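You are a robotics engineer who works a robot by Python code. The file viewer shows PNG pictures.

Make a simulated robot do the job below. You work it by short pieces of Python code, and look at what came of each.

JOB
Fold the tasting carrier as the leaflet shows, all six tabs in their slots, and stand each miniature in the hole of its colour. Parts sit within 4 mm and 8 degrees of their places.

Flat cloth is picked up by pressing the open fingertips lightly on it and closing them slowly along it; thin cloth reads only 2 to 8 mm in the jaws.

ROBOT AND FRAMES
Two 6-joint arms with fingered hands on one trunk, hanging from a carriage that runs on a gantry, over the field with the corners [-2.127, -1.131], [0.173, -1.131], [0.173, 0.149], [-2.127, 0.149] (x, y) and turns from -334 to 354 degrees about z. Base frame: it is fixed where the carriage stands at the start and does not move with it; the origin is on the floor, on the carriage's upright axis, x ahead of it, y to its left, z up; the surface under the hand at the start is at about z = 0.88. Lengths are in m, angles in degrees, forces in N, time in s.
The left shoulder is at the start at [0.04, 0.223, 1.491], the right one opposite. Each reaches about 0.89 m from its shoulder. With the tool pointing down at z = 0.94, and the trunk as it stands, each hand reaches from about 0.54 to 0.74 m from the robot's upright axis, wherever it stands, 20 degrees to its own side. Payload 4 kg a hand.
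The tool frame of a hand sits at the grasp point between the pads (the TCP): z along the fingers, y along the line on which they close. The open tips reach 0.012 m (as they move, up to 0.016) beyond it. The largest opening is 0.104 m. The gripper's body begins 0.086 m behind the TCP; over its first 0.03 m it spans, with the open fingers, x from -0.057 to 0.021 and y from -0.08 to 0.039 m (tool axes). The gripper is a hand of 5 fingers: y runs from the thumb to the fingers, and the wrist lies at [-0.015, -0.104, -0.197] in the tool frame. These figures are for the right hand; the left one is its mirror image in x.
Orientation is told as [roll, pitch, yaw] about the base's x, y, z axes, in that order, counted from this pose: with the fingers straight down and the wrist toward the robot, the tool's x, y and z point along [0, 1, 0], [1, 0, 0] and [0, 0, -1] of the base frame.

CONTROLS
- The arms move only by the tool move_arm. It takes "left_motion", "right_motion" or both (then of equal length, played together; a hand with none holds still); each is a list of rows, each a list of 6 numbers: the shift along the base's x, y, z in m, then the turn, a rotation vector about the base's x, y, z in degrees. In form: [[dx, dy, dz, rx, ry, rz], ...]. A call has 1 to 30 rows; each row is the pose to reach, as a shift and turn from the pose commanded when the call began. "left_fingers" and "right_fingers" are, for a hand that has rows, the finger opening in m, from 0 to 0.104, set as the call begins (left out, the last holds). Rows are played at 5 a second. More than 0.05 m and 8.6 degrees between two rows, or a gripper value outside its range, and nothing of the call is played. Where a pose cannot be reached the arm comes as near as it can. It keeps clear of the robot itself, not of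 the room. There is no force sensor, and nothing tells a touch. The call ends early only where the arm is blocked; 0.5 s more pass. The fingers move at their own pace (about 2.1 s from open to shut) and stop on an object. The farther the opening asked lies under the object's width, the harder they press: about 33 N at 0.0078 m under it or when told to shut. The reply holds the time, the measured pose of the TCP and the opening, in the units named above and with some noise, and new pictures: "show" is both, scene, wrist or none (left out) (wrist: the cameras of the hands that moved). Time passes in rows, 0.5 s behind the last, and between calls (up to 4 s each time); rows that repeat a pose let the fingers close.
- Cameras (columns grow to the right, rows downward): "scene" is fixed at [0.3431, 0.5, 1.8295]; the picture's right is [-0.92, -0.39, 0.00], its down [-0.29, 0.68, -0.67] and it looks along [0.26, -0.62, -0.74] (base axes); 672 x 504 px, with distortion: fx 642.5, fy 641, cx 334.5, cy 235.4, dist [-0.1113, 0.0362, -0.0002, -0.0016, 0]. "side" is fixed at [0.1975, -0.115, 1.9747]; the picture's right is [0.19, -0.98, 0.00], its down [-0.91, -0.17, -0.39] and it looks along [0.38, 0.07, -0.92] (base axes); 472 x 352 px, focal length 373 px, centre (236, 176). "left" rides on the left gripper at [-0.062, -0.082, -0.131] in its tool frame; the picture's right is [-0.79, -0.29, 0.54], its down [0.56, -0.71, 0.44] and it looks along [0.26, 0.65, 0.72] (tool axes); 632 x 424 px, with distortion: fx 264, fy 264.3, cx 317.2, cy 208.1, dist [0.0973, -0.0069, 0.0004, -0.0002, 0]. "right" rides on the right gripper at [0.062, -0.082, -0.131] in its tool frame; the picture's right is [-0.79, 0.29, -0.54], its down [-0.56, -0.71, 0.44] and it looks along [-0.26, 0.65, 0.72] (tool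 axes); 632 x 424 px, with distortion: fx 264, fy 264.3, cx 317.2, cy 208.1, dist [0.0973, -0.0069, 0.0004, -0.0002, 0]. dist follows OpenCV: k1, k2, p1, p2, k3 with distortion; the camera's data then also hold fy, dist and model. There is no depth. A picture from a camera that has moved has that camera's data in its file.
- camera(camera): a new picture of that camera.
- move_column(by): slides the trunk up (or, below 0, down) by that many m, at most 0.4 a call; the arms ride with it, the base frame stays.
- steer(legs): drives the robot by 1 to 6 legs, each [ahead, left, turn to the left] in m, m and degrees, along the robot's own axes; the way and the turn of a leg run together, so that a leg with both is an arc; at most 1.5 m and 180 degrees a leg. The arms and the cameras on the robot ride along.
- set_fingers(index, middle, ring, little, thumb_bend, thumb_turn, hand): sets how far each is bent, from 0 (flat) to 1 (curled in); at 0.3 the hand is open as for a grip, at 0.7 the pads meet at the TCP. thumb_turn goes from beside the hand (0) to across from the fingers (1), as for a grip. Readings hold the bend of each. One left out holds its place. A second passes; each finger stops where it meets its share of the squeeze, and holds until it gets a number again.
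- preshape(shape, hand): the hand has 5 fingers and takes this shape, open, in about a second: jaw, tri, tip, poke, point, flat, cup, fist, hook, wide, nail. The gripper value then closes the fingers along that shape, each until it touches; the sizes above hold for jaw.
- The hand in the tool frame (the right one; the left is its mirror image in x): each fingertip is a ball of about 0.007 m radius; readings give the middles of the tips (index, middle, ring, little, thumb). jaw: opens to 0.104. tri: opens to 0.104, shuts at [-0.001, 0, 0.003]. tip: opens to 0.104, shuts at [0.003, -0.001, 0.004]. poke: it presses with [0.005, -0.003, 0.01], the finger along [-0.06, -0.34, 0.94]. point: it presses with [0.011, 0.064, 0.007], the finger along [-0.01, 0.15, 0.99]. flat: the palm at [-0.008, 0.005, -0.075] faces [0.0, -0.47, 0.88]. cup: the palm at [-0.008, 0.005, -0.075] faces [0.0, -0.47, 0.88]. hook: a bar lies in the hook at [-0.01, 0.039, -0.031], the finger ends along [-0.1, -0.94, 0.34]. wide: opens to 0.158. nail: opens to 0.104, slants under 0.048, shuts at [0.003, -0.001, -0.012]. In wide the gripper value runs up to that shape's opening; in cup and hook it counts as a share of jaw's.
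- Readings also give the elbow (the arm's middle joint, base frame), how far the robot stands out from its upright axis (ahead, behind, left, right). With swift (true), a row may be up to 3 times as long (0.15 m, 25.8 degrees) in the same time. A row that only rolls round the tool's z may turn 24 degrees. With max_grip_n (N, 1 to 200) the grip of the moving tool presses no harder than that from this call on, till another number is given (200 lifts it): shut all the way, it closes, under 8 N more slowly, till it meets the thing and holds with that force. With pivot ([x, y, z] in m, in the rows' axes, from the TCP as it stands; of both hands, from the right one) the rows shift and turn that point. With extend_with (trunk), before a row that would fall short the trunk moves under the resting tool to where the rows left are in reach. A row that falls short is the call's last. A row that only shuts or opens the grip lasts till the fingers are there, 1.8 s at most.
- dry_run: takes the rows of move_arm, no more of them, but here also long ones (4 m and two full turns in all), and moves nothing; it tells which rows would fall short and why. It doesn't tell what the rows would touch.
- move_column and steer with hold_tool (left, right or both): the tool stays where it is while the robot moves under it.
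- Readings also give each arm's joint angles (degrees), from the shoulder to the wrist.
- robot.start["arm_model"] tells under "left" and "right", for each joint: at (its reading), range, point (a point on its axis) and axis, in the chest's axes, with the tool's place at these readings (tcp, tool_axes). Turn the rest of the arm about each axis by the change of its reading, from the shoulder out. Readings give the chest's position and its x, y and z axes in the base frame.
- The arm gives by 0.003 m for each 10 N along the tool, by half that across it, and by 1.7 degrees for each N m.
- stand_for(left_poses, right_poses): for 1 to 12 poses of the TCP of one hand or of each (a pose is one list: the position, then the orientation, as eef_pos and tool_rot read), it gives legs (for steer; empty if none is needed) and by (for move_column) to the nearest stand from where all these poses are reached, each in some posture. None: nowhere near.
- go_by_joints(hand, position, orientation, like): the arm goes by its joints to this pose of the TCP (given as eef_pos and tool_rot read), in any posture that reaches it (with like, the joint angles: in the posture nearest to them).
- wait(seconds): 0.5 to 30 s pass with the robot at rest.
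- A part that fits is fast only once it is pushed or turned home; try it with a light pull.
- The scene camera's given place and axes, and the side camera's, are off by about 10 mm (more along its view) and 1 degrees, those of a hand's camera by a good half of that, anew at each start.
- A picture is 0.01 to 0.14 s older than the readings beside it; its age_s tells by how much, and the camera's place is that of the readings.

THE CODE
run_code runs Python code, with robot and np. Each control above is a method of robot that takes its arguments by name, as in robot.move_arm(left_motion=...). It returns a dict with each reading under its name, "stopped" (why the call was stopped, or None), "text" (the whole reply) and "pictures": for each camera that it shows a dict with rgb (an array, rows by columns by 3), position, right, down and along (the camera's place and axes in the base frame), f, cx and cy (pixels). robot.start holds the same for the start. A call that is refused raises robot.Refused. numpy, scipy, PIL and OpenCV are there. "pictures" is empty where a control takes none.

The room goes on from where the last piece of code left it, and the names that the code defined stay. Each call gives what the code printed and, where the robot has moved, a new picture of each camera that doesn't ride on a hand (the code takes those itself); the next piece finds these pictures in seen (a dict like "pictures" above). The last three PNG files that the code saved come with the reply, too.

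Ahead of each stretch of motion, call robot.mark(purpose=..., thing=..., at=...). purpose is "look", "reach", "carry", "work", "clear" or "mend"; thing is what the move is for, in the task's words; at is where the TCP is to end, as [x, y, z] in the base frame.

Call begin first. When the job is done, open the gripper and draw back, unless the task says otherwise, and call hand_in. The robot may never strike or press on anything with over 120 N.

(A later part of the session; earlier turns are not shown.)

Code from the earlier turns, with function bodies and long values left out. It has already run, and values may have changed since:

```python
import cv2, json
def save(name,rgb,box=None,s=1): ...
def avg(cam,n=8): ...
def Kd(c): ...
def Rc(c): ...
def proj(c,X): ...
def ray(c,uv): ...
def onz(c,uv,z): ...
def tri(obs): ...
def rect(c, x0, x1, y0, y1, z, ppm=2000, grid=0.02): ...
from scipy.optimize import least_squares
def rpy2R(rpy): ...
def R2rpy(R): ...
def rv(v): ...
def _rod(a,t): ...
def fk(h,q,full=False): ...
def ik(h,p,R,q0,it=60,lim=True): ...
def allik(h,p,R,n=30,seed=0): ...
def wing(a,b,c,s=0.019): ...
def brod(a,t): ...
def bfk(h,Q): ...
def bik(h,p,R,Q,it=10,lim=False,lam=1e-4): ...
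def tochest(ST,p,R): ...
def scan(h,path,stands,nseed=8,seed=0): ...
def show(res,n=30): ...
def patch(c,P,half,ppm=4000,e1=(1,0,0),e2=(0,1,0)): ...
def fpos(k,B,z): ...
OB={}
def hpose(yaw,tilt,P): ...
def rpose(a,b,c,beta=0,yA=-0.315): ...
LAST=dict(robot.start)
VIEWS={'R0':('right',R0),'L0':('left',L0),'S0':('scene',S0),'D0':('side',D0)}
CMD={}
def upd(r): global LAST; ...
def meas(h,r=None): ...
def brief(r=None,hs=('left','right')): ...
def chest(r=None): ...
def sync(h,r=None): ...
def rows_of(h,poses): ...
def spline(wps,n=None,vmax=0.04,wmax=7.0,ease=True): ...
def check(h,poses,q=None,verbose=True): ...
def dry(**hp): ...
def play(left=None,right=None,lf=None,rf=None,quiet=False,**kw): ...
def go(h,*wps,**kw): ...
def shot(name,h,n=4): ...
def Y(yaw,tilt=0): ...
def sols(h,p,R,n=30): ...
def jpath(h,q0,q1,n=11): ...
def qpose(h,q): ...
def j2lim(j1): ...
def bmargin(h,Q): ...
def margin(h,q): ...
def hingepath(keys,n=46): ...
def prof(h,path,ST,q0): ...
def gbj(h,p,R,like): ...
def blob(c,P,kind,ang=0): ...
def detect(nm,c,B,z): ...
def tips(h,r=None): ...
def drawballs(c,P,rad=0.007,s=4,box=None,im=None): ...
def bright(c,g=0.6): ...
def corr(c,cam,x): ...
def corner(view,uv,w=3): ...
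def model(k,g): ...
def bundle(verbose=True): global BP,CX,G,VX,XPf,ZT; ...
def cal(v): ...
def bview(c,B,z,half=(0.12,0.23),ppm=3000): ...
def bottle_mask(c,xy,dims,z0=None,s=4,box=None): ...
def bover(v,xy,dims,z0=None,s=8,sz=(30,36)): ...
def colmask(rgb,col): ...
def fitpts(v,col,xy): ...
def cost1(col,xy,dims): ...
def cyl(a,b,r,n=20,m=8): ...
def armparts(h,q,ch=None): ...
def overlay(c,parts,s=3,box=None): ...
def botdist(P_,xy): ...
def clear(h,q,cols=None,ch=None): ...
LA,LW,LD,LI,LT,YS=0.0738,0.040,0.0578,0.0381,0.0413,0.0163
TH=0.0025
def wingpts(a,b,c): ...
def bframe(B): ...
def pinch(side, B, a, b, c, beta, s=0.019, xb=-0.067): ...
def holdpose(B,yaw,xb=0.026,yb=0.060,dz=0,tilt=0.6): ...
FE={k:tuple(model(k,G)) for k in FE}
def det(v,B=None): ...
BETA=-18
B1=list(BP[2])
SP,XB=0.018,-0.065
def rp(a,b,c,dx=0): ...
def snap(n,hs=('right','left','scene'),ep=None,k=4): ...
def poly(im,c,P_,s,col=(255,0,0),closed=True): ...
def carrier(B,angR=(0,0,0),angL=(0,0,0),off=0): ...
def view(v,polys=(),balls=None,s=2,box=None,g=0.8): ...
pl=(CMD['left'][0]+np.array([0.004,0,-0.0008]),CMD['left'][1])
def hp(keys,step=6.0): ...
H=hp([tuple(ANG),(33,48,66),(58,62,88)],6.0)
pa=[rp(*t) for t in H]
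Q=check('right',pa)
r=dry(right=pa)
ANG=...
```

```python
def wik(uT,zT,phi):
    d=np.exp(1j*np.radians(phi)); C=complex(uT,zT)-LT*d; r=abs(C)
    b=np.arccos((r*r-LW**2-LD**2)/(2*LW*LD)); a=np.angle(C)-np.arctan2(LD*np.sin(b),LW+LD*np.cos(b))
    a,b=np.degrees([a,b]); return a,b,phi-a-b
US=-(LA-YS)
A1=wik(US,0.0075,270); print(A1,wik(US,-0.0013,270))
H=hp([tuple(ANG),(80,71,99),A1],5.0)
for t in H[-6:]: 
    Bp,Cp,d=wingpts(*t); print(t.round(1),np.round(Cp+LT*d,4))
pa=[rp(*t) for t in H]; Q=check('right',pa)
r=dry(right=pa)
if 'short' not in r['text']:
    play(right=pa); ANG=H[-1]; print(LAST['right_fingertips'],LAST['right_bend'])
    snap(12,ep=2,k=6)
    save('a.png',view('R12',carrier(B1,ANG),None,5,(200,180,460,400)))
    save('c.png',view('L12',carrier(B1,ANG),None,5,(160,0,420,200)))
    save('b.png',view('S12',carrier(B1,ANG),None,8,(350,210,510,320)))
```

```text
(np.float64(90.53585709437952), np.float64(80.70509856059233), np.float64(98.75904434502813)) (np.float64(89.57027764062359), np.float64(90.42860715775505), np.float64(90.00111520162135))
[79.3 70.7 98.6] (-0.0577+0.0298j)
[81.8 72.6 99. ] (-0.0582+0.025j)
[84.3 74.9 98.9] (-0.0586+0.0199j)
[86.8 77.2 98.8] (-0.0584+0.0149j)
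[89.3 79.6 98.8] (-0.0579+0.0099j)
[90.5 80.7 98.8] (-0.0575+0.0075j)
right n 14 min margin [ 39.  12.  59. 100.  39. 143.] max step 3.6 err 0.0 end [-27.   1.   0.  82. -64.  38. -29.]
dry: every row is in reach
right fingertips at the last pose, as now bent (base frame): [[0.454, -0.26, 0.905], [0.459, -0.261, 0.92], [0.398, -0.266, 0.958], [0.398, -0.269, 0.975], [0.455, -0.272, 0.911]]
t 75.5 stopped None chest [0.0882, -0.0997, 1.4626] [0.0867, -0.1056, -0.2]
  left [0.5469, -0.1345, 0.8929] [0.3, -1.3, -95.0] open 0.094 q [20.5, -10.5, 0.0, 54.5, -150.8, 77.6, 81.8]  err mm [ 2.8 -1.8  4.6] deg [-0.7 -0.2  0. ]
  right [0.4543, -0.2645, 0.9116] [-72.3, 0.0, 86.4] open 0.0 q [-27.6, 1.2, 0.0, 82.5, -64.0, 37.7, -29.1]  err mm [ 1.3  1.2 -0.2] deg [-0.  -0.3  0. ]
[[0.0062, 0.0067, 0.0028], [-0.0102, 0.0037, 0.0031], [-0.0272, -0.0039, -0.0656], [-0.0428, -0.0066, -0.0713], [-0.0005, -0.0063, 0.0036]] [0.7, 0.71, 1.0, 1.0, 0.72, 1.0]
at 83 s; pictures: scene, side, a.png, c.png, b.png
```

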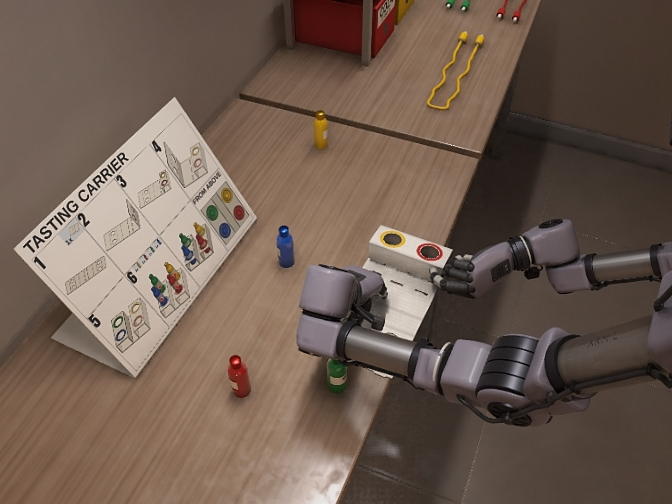

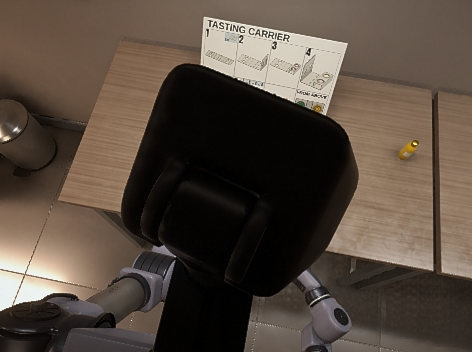

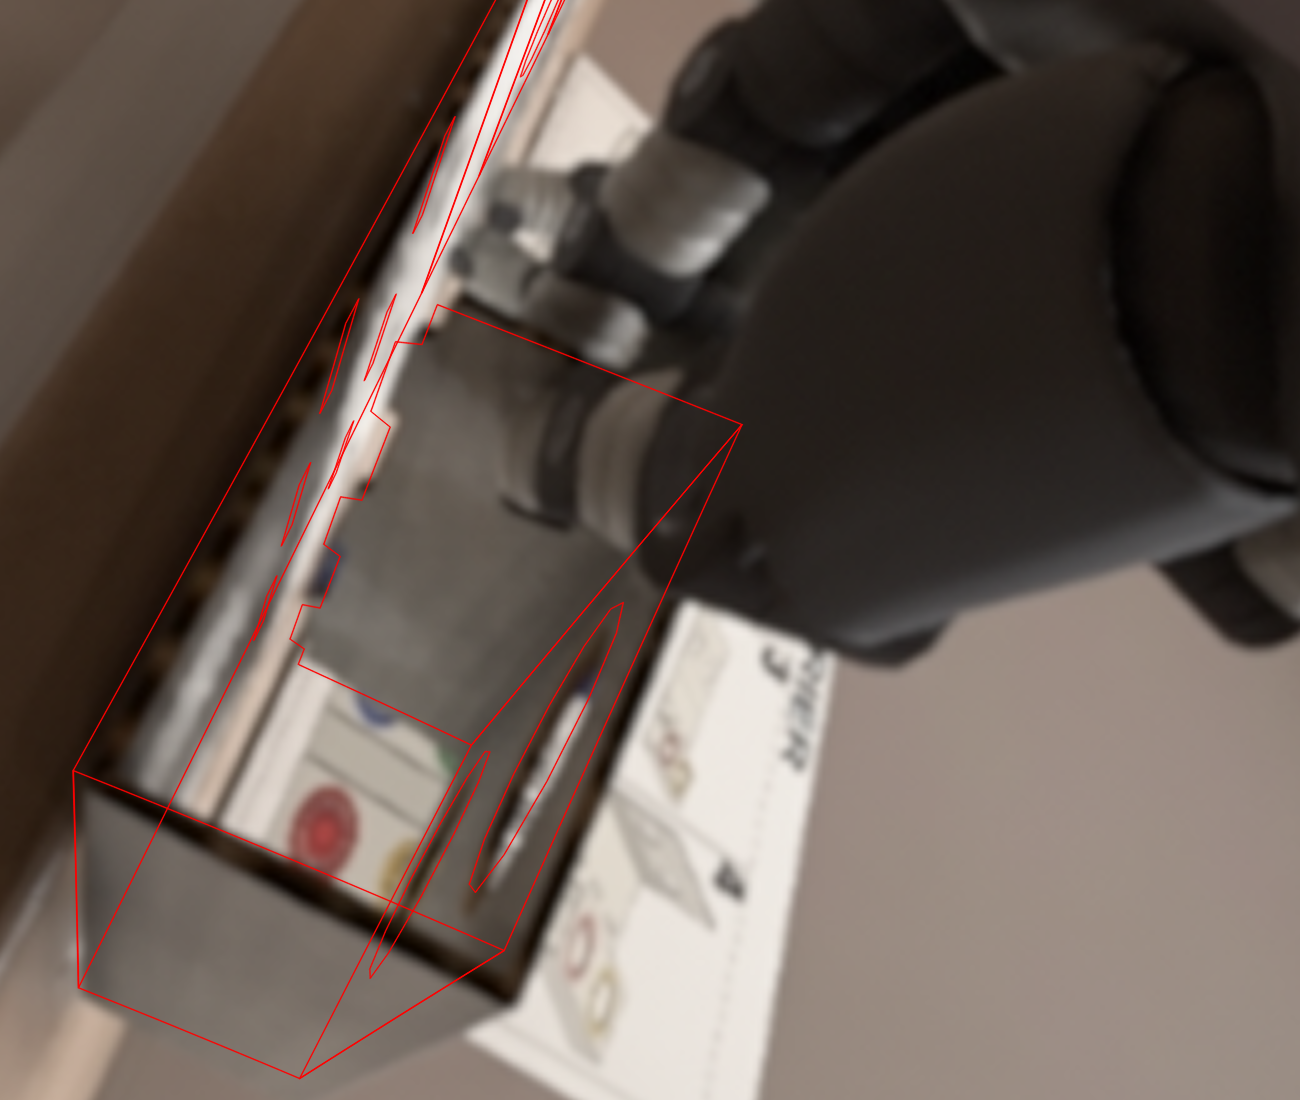

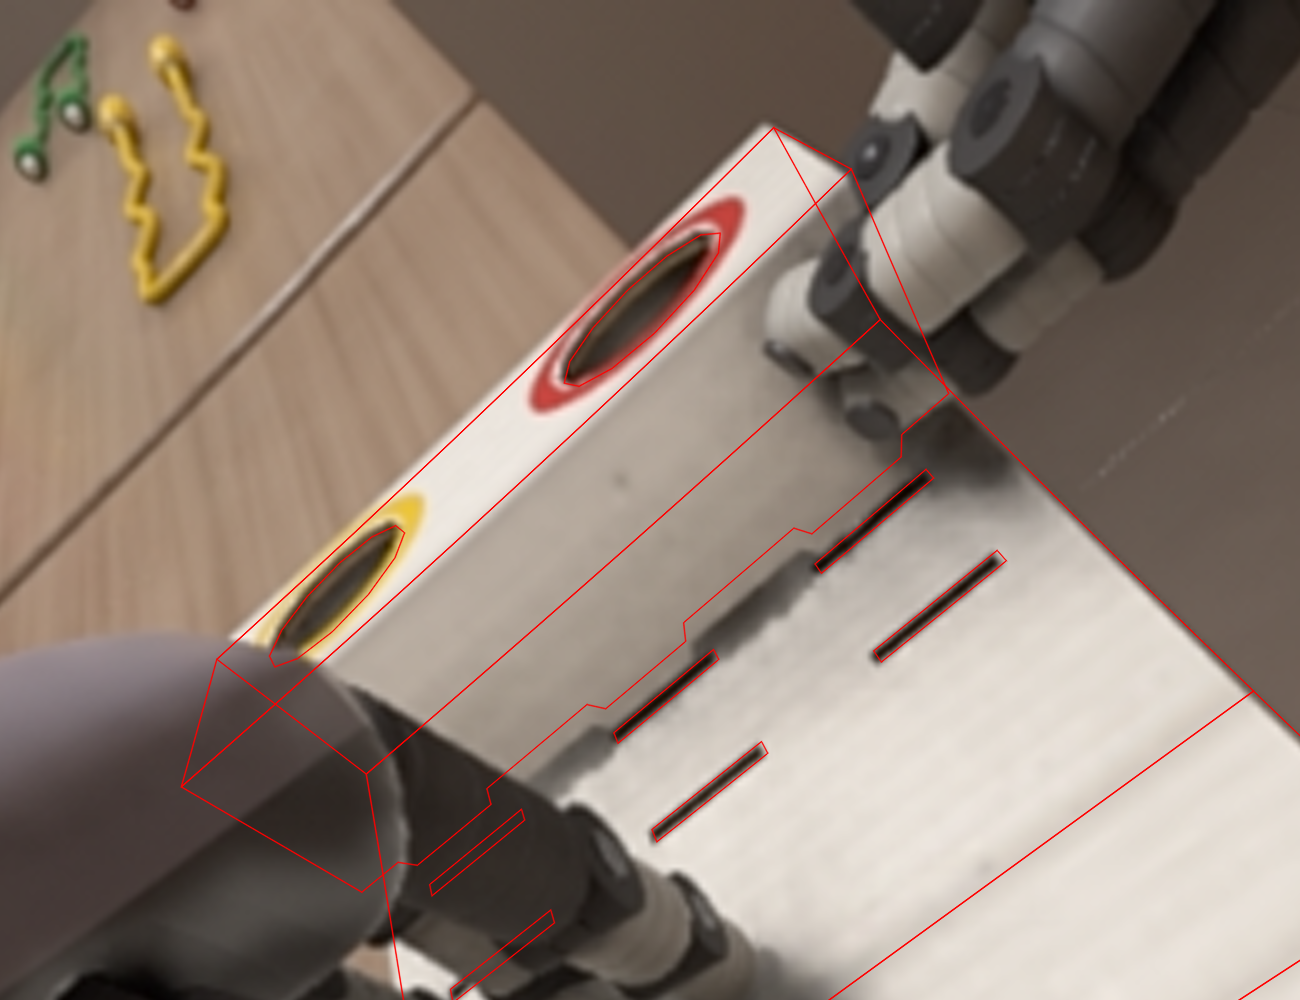

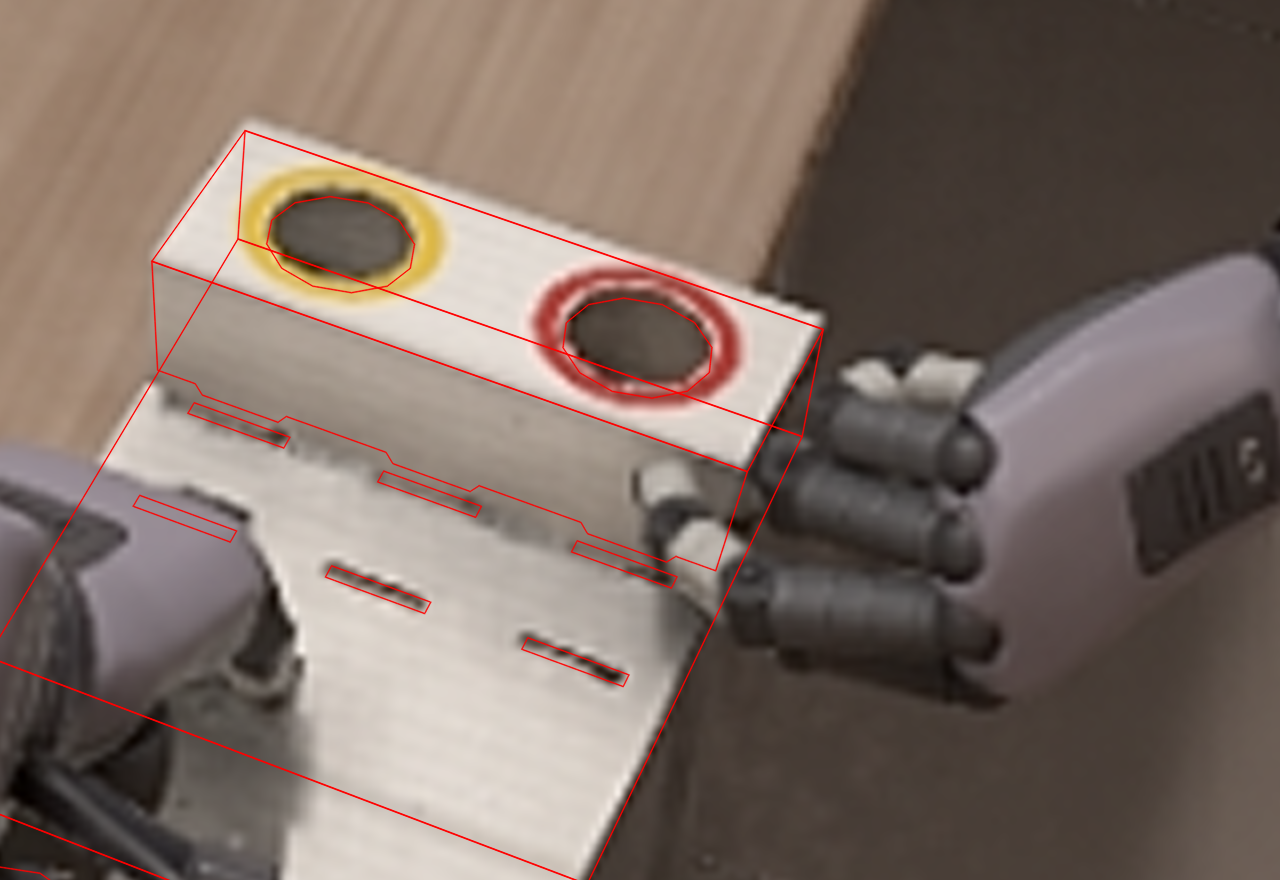

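```python
def section(v,B,xb,yc=-0.03,zc=0.02,half=(0.032,0.05),ppm=10000,g=0.55):
    o,Rb=bframe(B); c=cal(v) if isinstance(v,str) else v
    im,X,ins=patch(c,o+Rb@np.array([xb,yc,zc]),half,ppm,e1=(0,0,-1),e2=-Rb[:,1])
    im=(255*(np.clip(im,0,255)/255)**g).astype(np.uint8).copy()
    for y in np.arange(-0.1,0.1,0.005):
        cc=int(round((yc+half[1]-y)*ppm))
        for z in np.arange(-0.02,0.08,0.005):
            rr=int(round((zc+half[0]-z)*ppm)); cv2.circle(im,(cc,rr),1,(0,255,255),-1)
        cv2.putText(im,'%d'%round(y*1000),(cc-12,12),0,.4,(0,255,255),1)
    for z in np.arange(-0.02,0.08,0.005): cv2.putText(im,'%d'%round(z*1000),(0,int(round((zc+half[0]-z)*ppm))+4),0,.4,(0,255,255),1)
    return im
save('a.png',section('R12',B1,-0.074,yc=-0.04,zc=0.022,half=(0.034,0.045),ppm=14000))
save('b.png',view('L12',[],None,9,(250,50,380,180),1.0))
save('c.png',view('R12',[],None,10,(240,215,340,350),0.55))
```

```text
at 83 s; pictures: a.png, b.png, c.png
```

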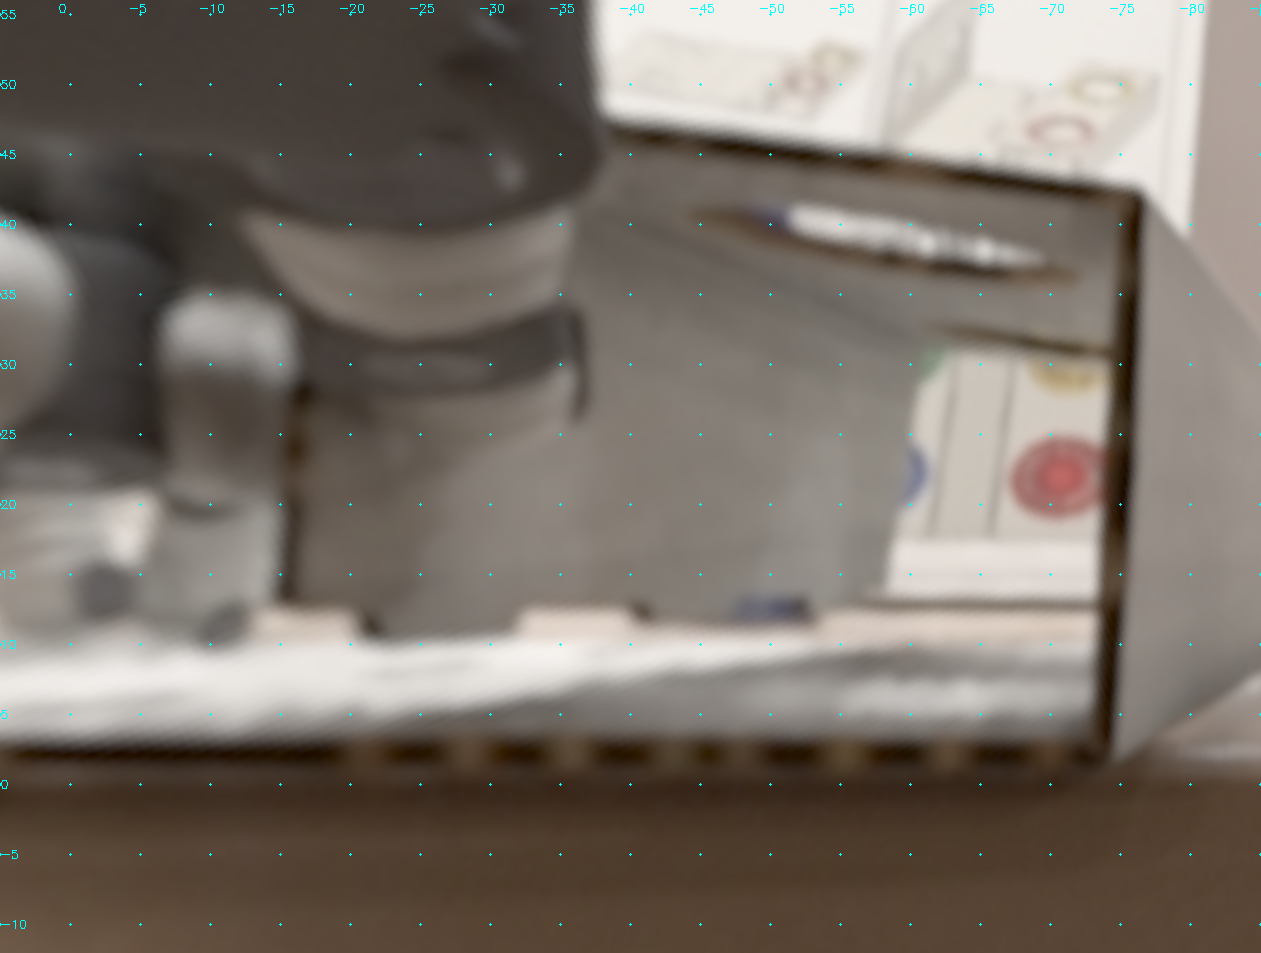

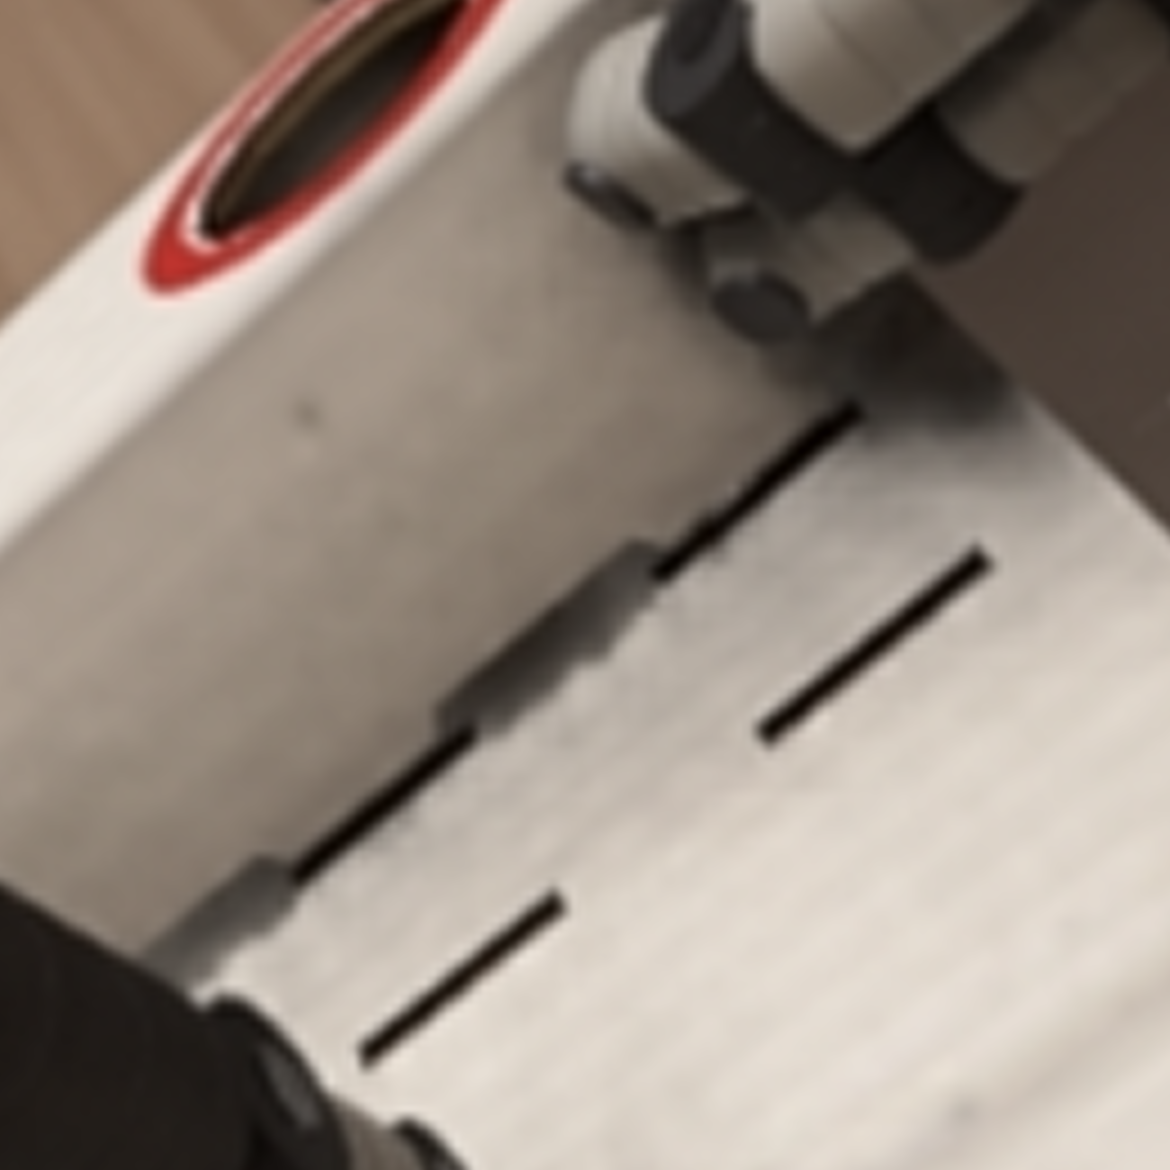

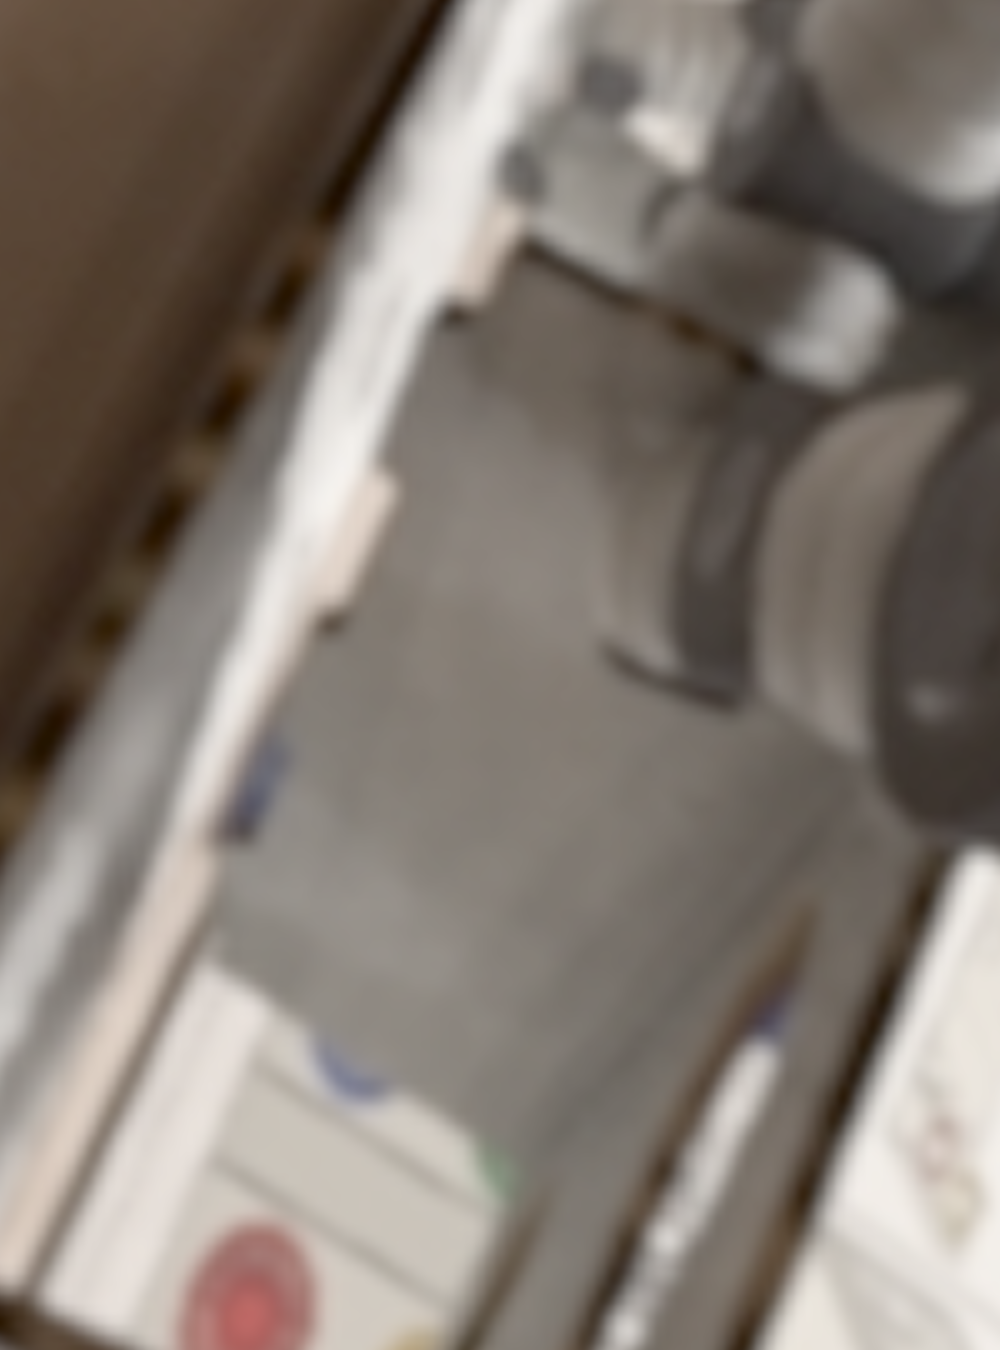

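```python
def refit(v,B):
    # re-anchor a hand view on the blank's visible slots/holes (removes reading noise)
    cam,c=VIEWS[v]; c1=corr(c,cam,CX[cam]); detect(v,c1,B,ZT)
    if len(OB[v])<2: return
    Pw=np.array([fpos(k,B,ZT) for k in OB[v]]); uv=np.array(list(OB[v].values()))
    f=lambda x:np.r_[((proj(corr(c1,cam,x),Pw)-uv)/0.2).ravel(),x/np.array([.001]*3+[.15]*3)]
    s=least_squares(f,np.zeros(6),x_scale=[.001]*3+[.1]*3); VX[v]=s.x; print(v,'refit',s.x,np.abs(s.fun).max().round(1)); OB[v]={}
FE={k:tuple(model(k,G)) for k in FE}
refit('L12',B1)
def yat(v,uv,B,z):
    o,Rb=bframe(B); X=onz(cal(v),uv,o[2]+z)[0]; return (Rb.T@(X-o))*1000
for uv in ((636,541),(436,712),(262,858)):
    print([yat('L12',np.array(uv)/9+[250,50]-.5,B1,z).round(1) for z in (0.010,0.011,0.012)])
# crease C (outer corner) in the left picture and in the scene picture
for v,uv in (('L12',np.array([270,305])/9+[250,50]-.5),('S12',np.array([450,362])/8+[350,210]-.5)):
    print(v,[yat(v,uv,B1,z).round(1) for z in (0.049,0.050,0.051)])
```

```text
L12 ['hLn', 'sLm', 'sLn']
L12 refit [ 0.0008 -0.0005 -0.0006 -0.0211 -0.0414 -0.1006] 0.8
[array([-37.9,  -9.8,  10. ]), array([-38. ,  -8.1,  11. ]), array([-38. ,  -6.5,  12. ])]
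[array([-12. ,  -9.6,  10. ]), array([-12.3,  -7.9,  11. ]), array([-12.5,  -6.2,  12. ])]
[array([11.6, -9.5, 10. ]), array([11.2, -7.8, 11. ]), array([10.8, -6.2, 12. ])]
L12 [array([-24.2, -13. ,  49. ]), array([-24.4, -10.6,  50. ]), array([-24.6,  -8.2,  51. ])]
S12 [array([ -1. , -17.4,  49. ]), array([ -1.2, -16.5,  50. ]), array([ -1.5, -15.7,  51. ])]
at 83 s; pictures: none, as the robot has not moved
```

```python
def fine(side,B,y,z,phi,beta=None,xb=None):
    # TCP at blank (y,z), hand rolled by phi
    o,Rb=bframe(B); Rs=np.array([[0,-1,0],[0,0,-1],[1,0,0.]]).T; beta=BETA if beta is None else beta
    return o+Rb@np.array([XB if xb is None else xb,y,z]),Rb@rv([side*phi,0,0])@rv([0,0,-side*beta])@Rs
o,Rb=bframe(B1); print(Rb.T@(CMD['right'][0]-o))
play(right=go('right',fine(-1,B1,-0.0165,0.0268,278),n=4)); print(LAST['right_fingertips'])
snap(13,ep=2,k=6); refit('L13',B1)
save('a.png',section('R13',B1,-0.074,yc=-0.04,zc=0.022,half=(0.034,0.045),ppm=14000,g=0.8))
save('b.png',view('L13',[],None,9,(250,50,380,180),1.0))
```

```text
[-0.065  -0.0163  0.0308]
t 86.4 stopped None chest [0.0882, -0.0997, 1.4626] [0.0867, -0.1056, -0.2]
  left [0.5469, -0.1344, 0.8931] [0.3, -1.3, -95.0] open 0.0953 q [20.5, -10.5, 0.0, 54.5, -150.8, 77.7, 81.8]  err mm [ 2.8 -1.7  4.8] deg [-0.7 -0.2  0. ]
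  right [0.453, -0.2652, 0.9085] [-72.0, 7.8, 86.5] open 0.0 q [-28.4, 0.7, 0.0, 84.6, -71.3, 32.9, -28.7]  err mm [-0.   0.7  0.7] deg [ 0.2 -0.   0.1]
[[0.0062, 0.0067, 0.0028], [-0.0096, 0.0055, 0.0024], [-0.0272, -0.0039, -0.0656], [-0.0428, -0.0066, -0.0713], [-0.0005, -0.0063, 0.0036]]
L13 ['hLn', 'sLm', 'sLn']
L13 refit [ 0.0008 -0.0006 -0.0004 -0.054  -0.0449 -0.1303] 0.9
at 94 s; pictures: scene, side, a.png, b.png
```

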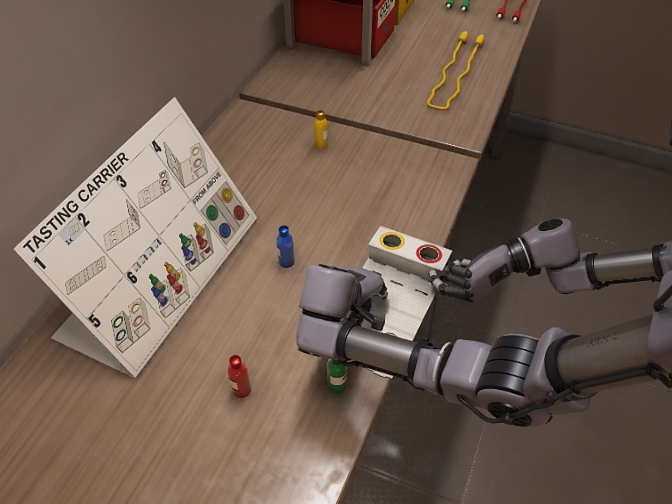

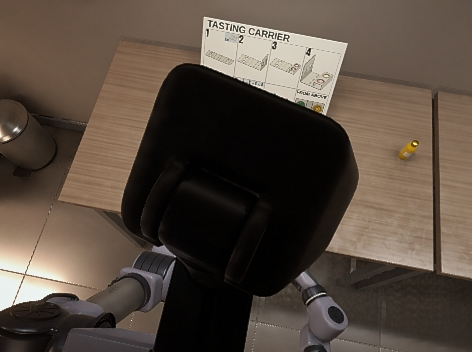

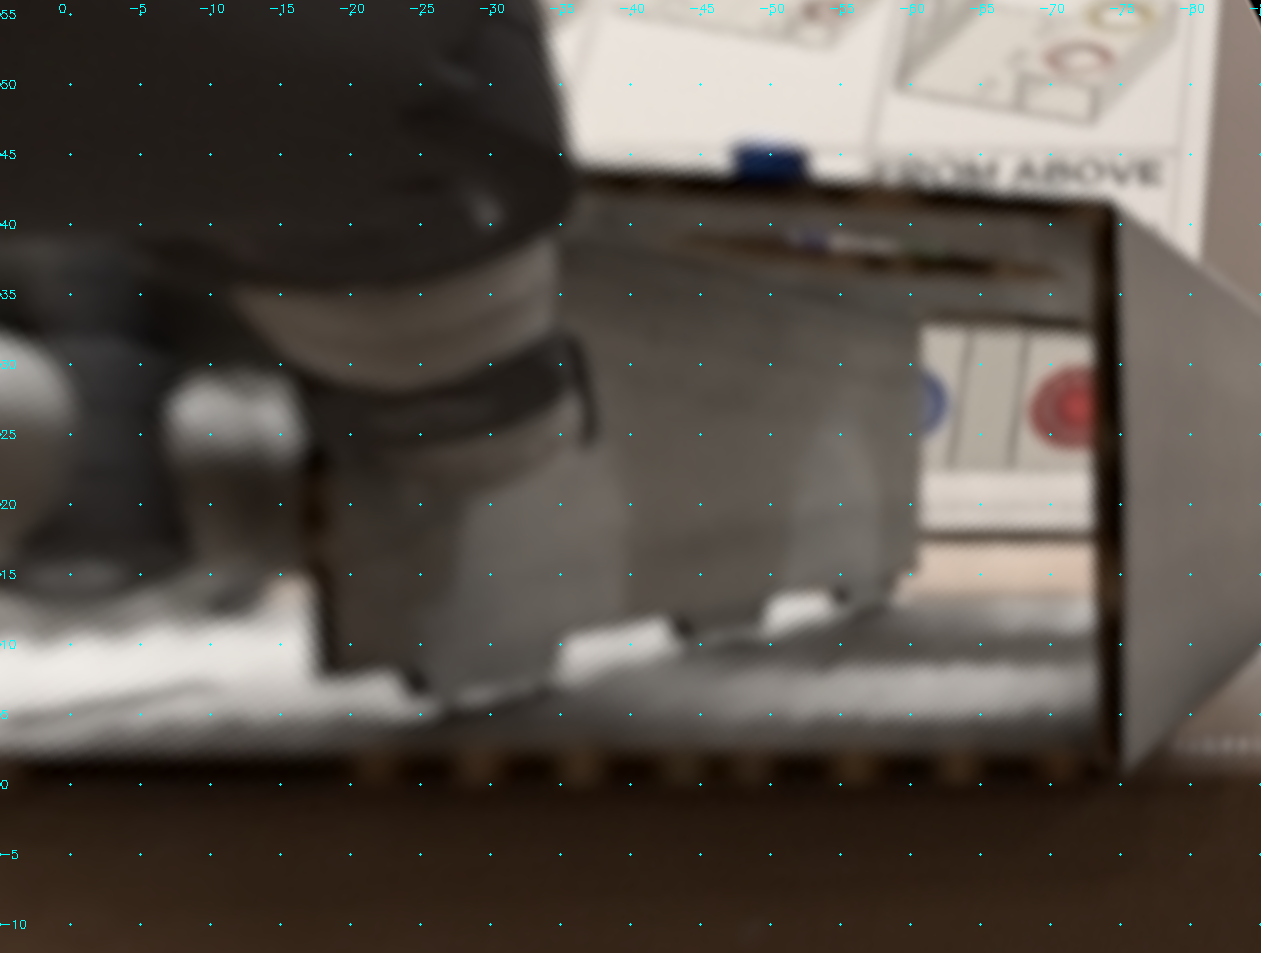

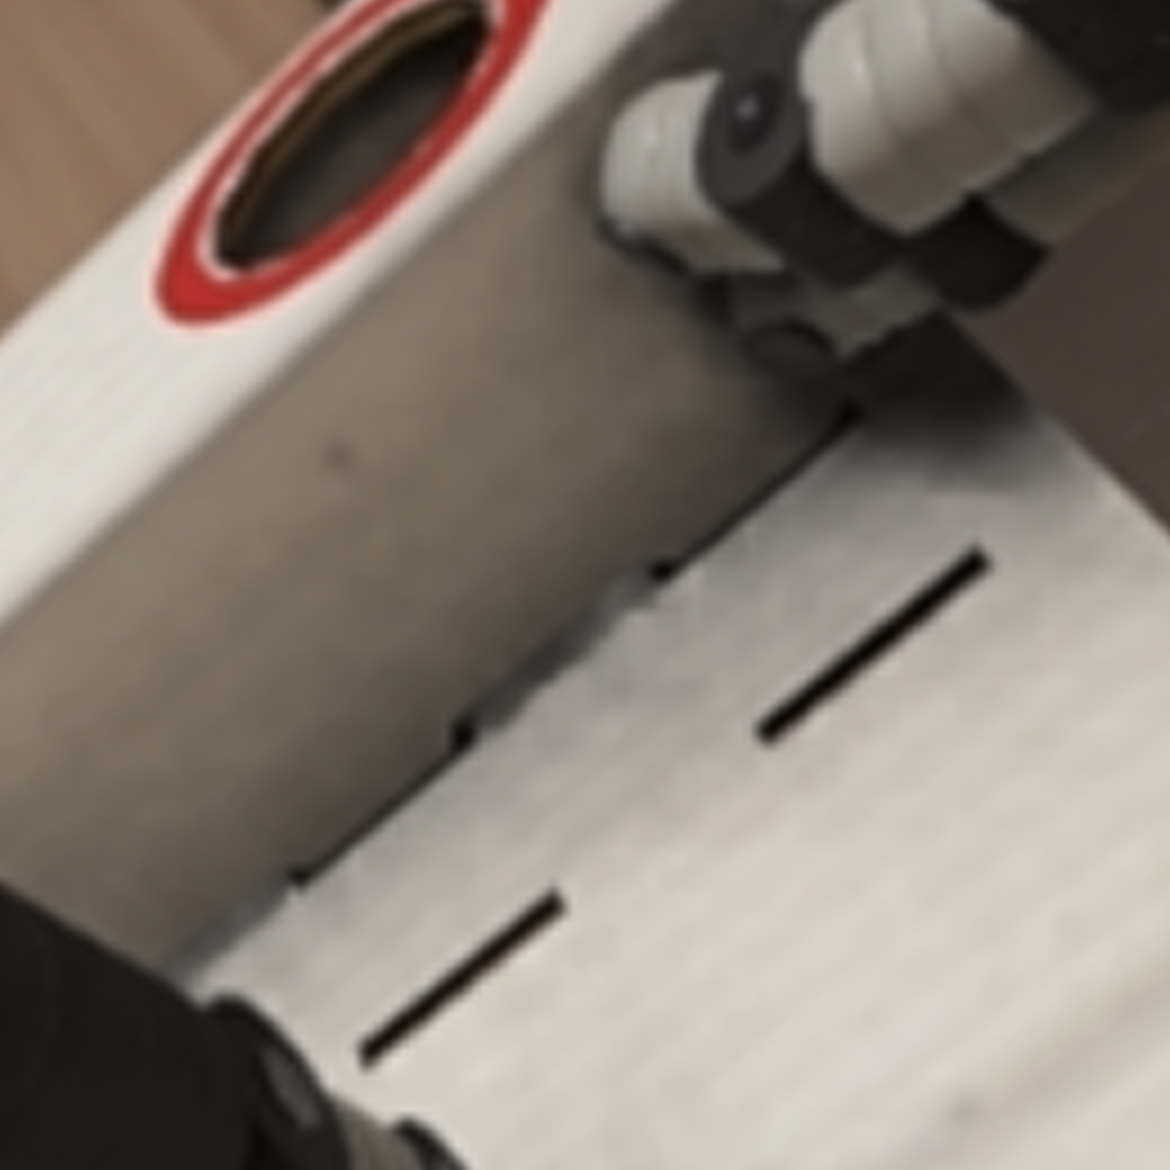

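```python
play(right=go('right',fine(-1,B1,-0.0168,0.0205,277.5),n=5,ease=False)); print(LAST['right_fingertips'])
snap(14,ep=2,k=6); refit('L14',B1)
save('a.png',section('R14',B1,-0.074,yc=-0.04,zc=0.022,half=(0.034,0.045),ppm=14000,g=0.8))
save('b.png',view('L14',[],None,9,(250,50,380,180),0.8))
save('c.png',view('S14',[],None,8,(350,210,510,320),1.0))
```

```text
t 97.3 stopped None chest [0.0883, -0.0995, 1.4627] [0.0867, -0.1055, -0.2]
  left [0.5469, -0.1342, 0.8932] [0.4, -1.5, -95.0] open 0.0936 q [20.5, -10.5, 0.0, 54.4, -150.5, 77.7, 81.7]  err mm [ 2.8 -1.5  4.9] deg [-0.9 -0.3  0. ]
  right [0.4531, -0.2652, 0.9036] [-72.1, 7.4, 86.7] open 0.0 q [-28.0, 0.6, 0.0, 83.3, -69.8, 33.6, -30.2]  err mm [0.1 1.  2.1] deg [ 0.1 -0.1  0.3]
[[0.0062, 0.0067, 0.0028], [-0.0096, 0.0055, 0.0024], [-0.0272, -0.0039, -0.0656], [-0.0428, -0.0066, -0.0713], [-0.0005, -0.0063, 0.0036]]
L14 ['hLn', 'sLm', 'sLn']
L14 refit [ 0.0007 -0.0005 -0.0006 -0.0199 -0.0391 -0.1013] 0.7
at 105 s; pictures: scene, side, a.png, b.png, c.png
```

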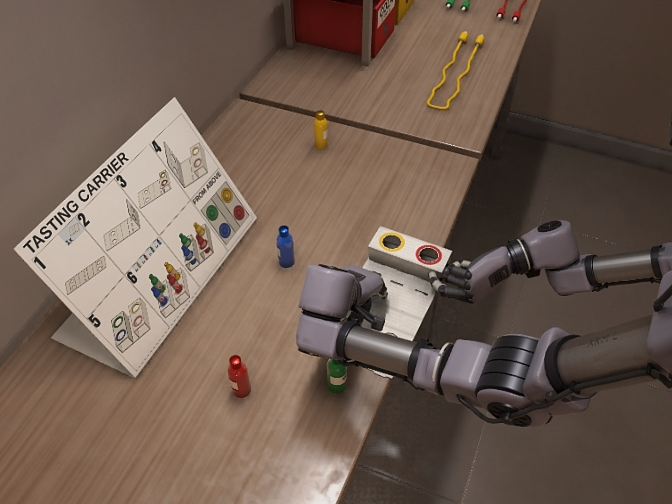

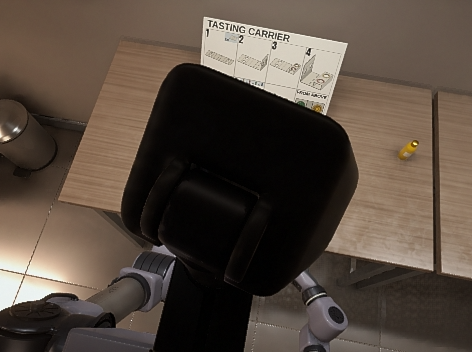

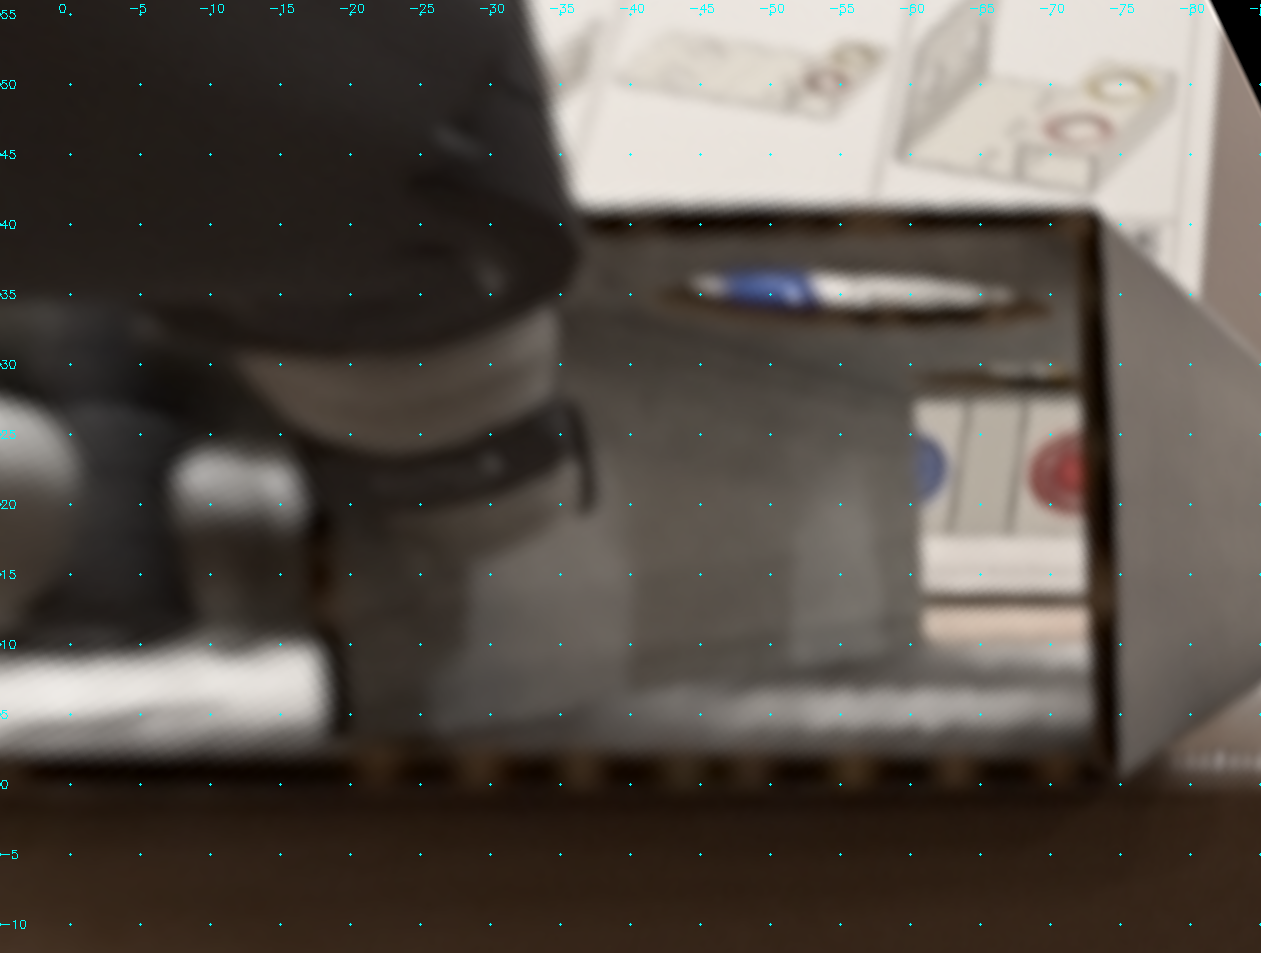

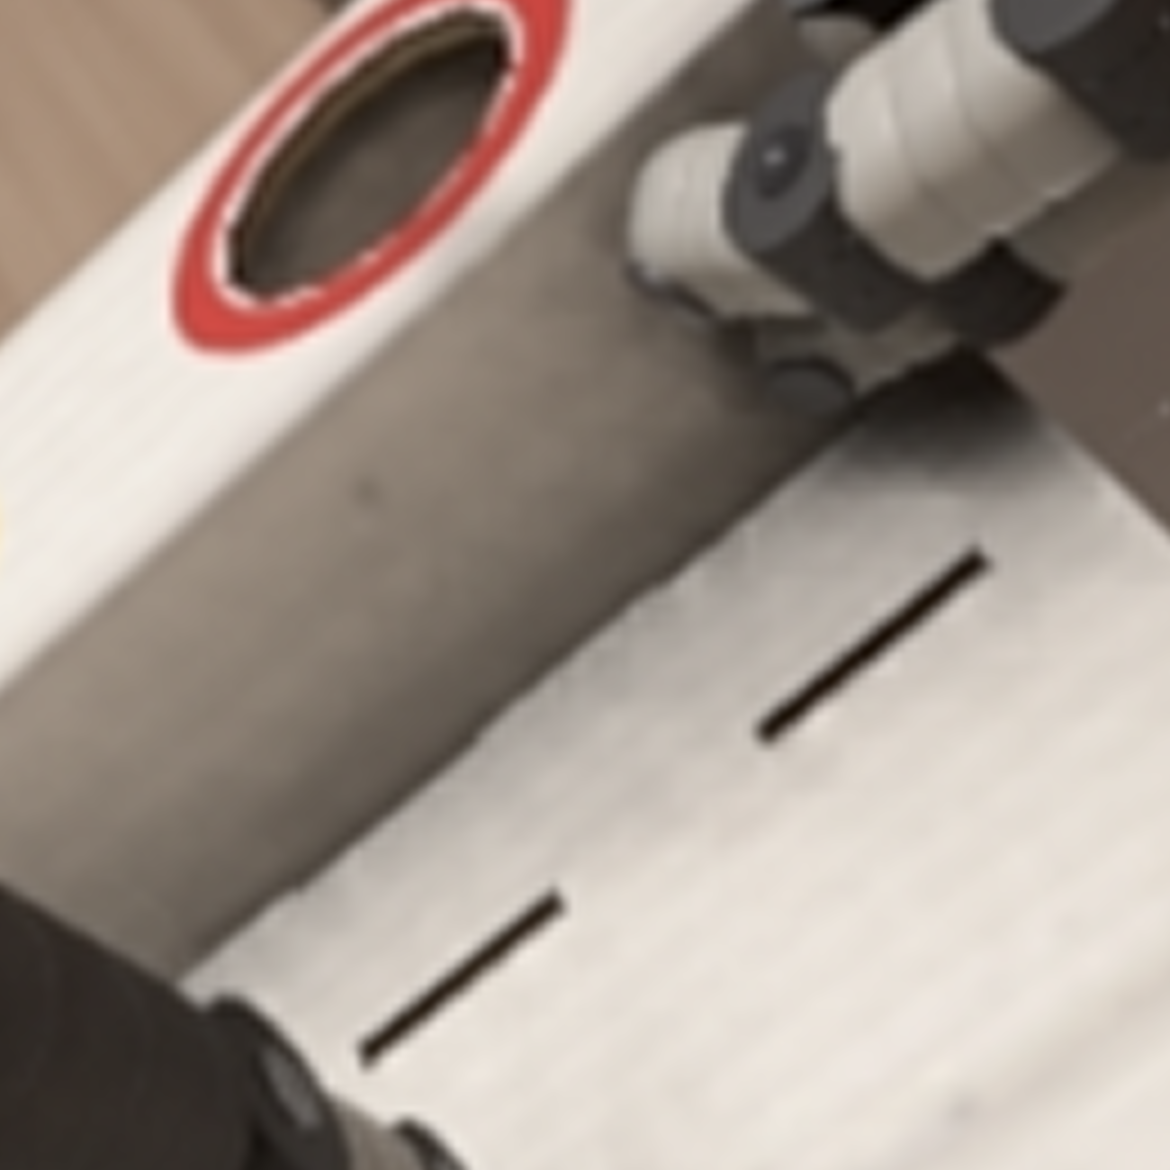

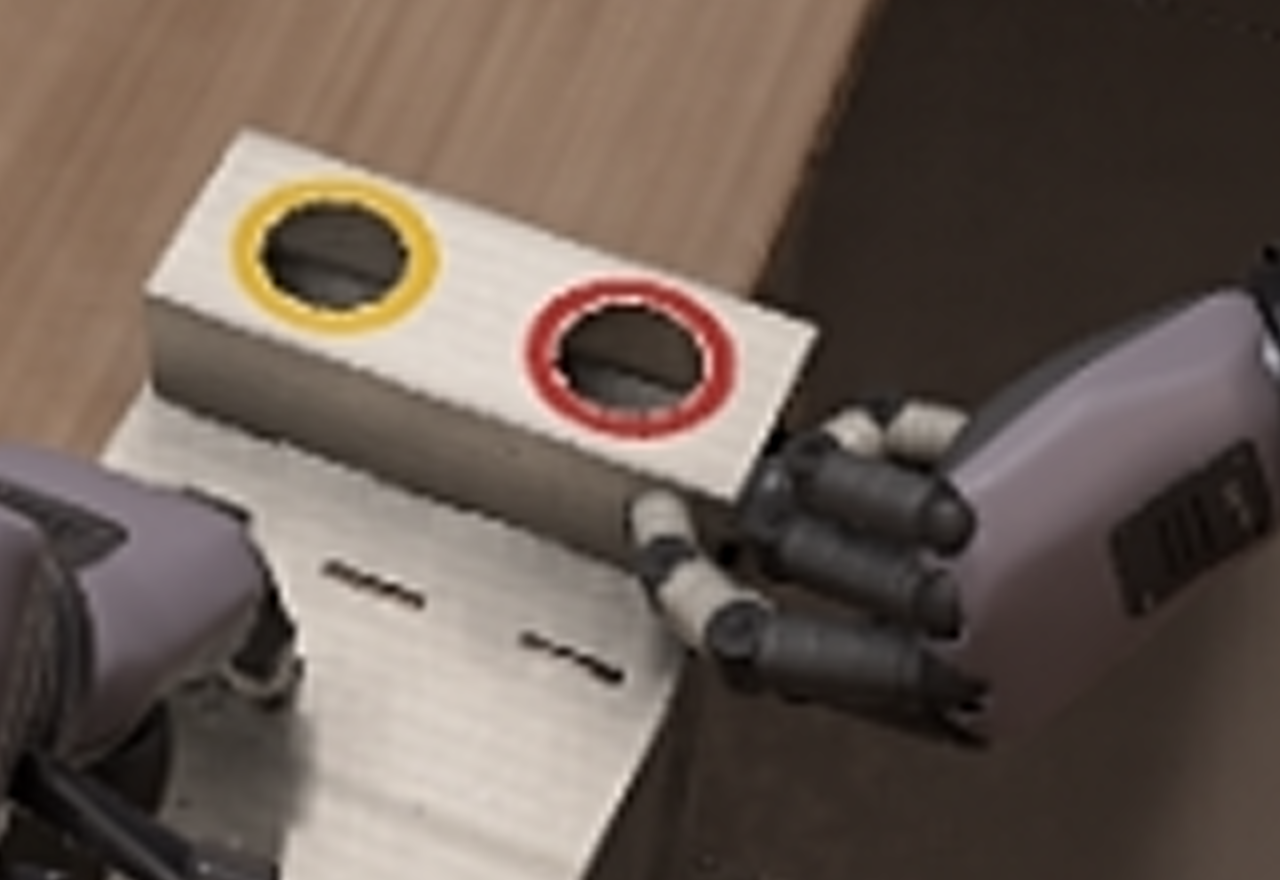

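```python
robot.mark(purpose='clear',thing='right wing of the tasting carrier',at=fine(-1,B1,-0.0168,0.024,277.5,xb=-0.12)[0].tolist())
play(right=[CMD['right']]*2,rf=0.012); print(LAST['right_fingertips'])
snap(15,ep=2,k=6); refit('L15',B1)
save('a.png',section('R15',B1,-0.074,yc=-0.04,zc=0.022,half=(0.034,0.045),ppm=14000,g=0.8))
save('b.png',view('L15',[],None,9,(250,50,380,180),0.8))
```

```text
t 107.2 stopped None chest [0.0882, -0.0998, 1.4626] [0.0867, -0.1056, -0.2]
  left [0.5468, -0.1346, 0.893] [0.3, -1.2, -95.0] open 0.0946 q [20.5, -10.5, 0.0, 54.5, -150.9, 77.7, 81.9]  err mm [ 2.7 -1.9  4.7] deg [-0.6 -0.2  0. ]
  right [0.4518, -0.266, 0.9027] [-72.0, 7.4, 86.5] open 0.0121 q [-28.0, 0.6, 0.0, 83.2, -69.8, 33.5, -30.2]  err mm [-1.2  0.2  1.2] deg [ 0.1 -0.   0.1]
[[0.0074, 0.0132, 0.0044], [-0.0103, 0.0119, 0.0041], [-0.0257, -0.0062, -0.0554], [-0.0419, -0.0101, -0.0619], [-0.0016, -0.0137, 0.003]]
L15 ['hLn', 'sLm', 'sLn']
L15 refit [ 0.0006 -0.0006 -0.0005 -0.0359 -0.0301 -0.1019] 0.7
at 115 s; pictures: scene, side, a.png, b.png
```

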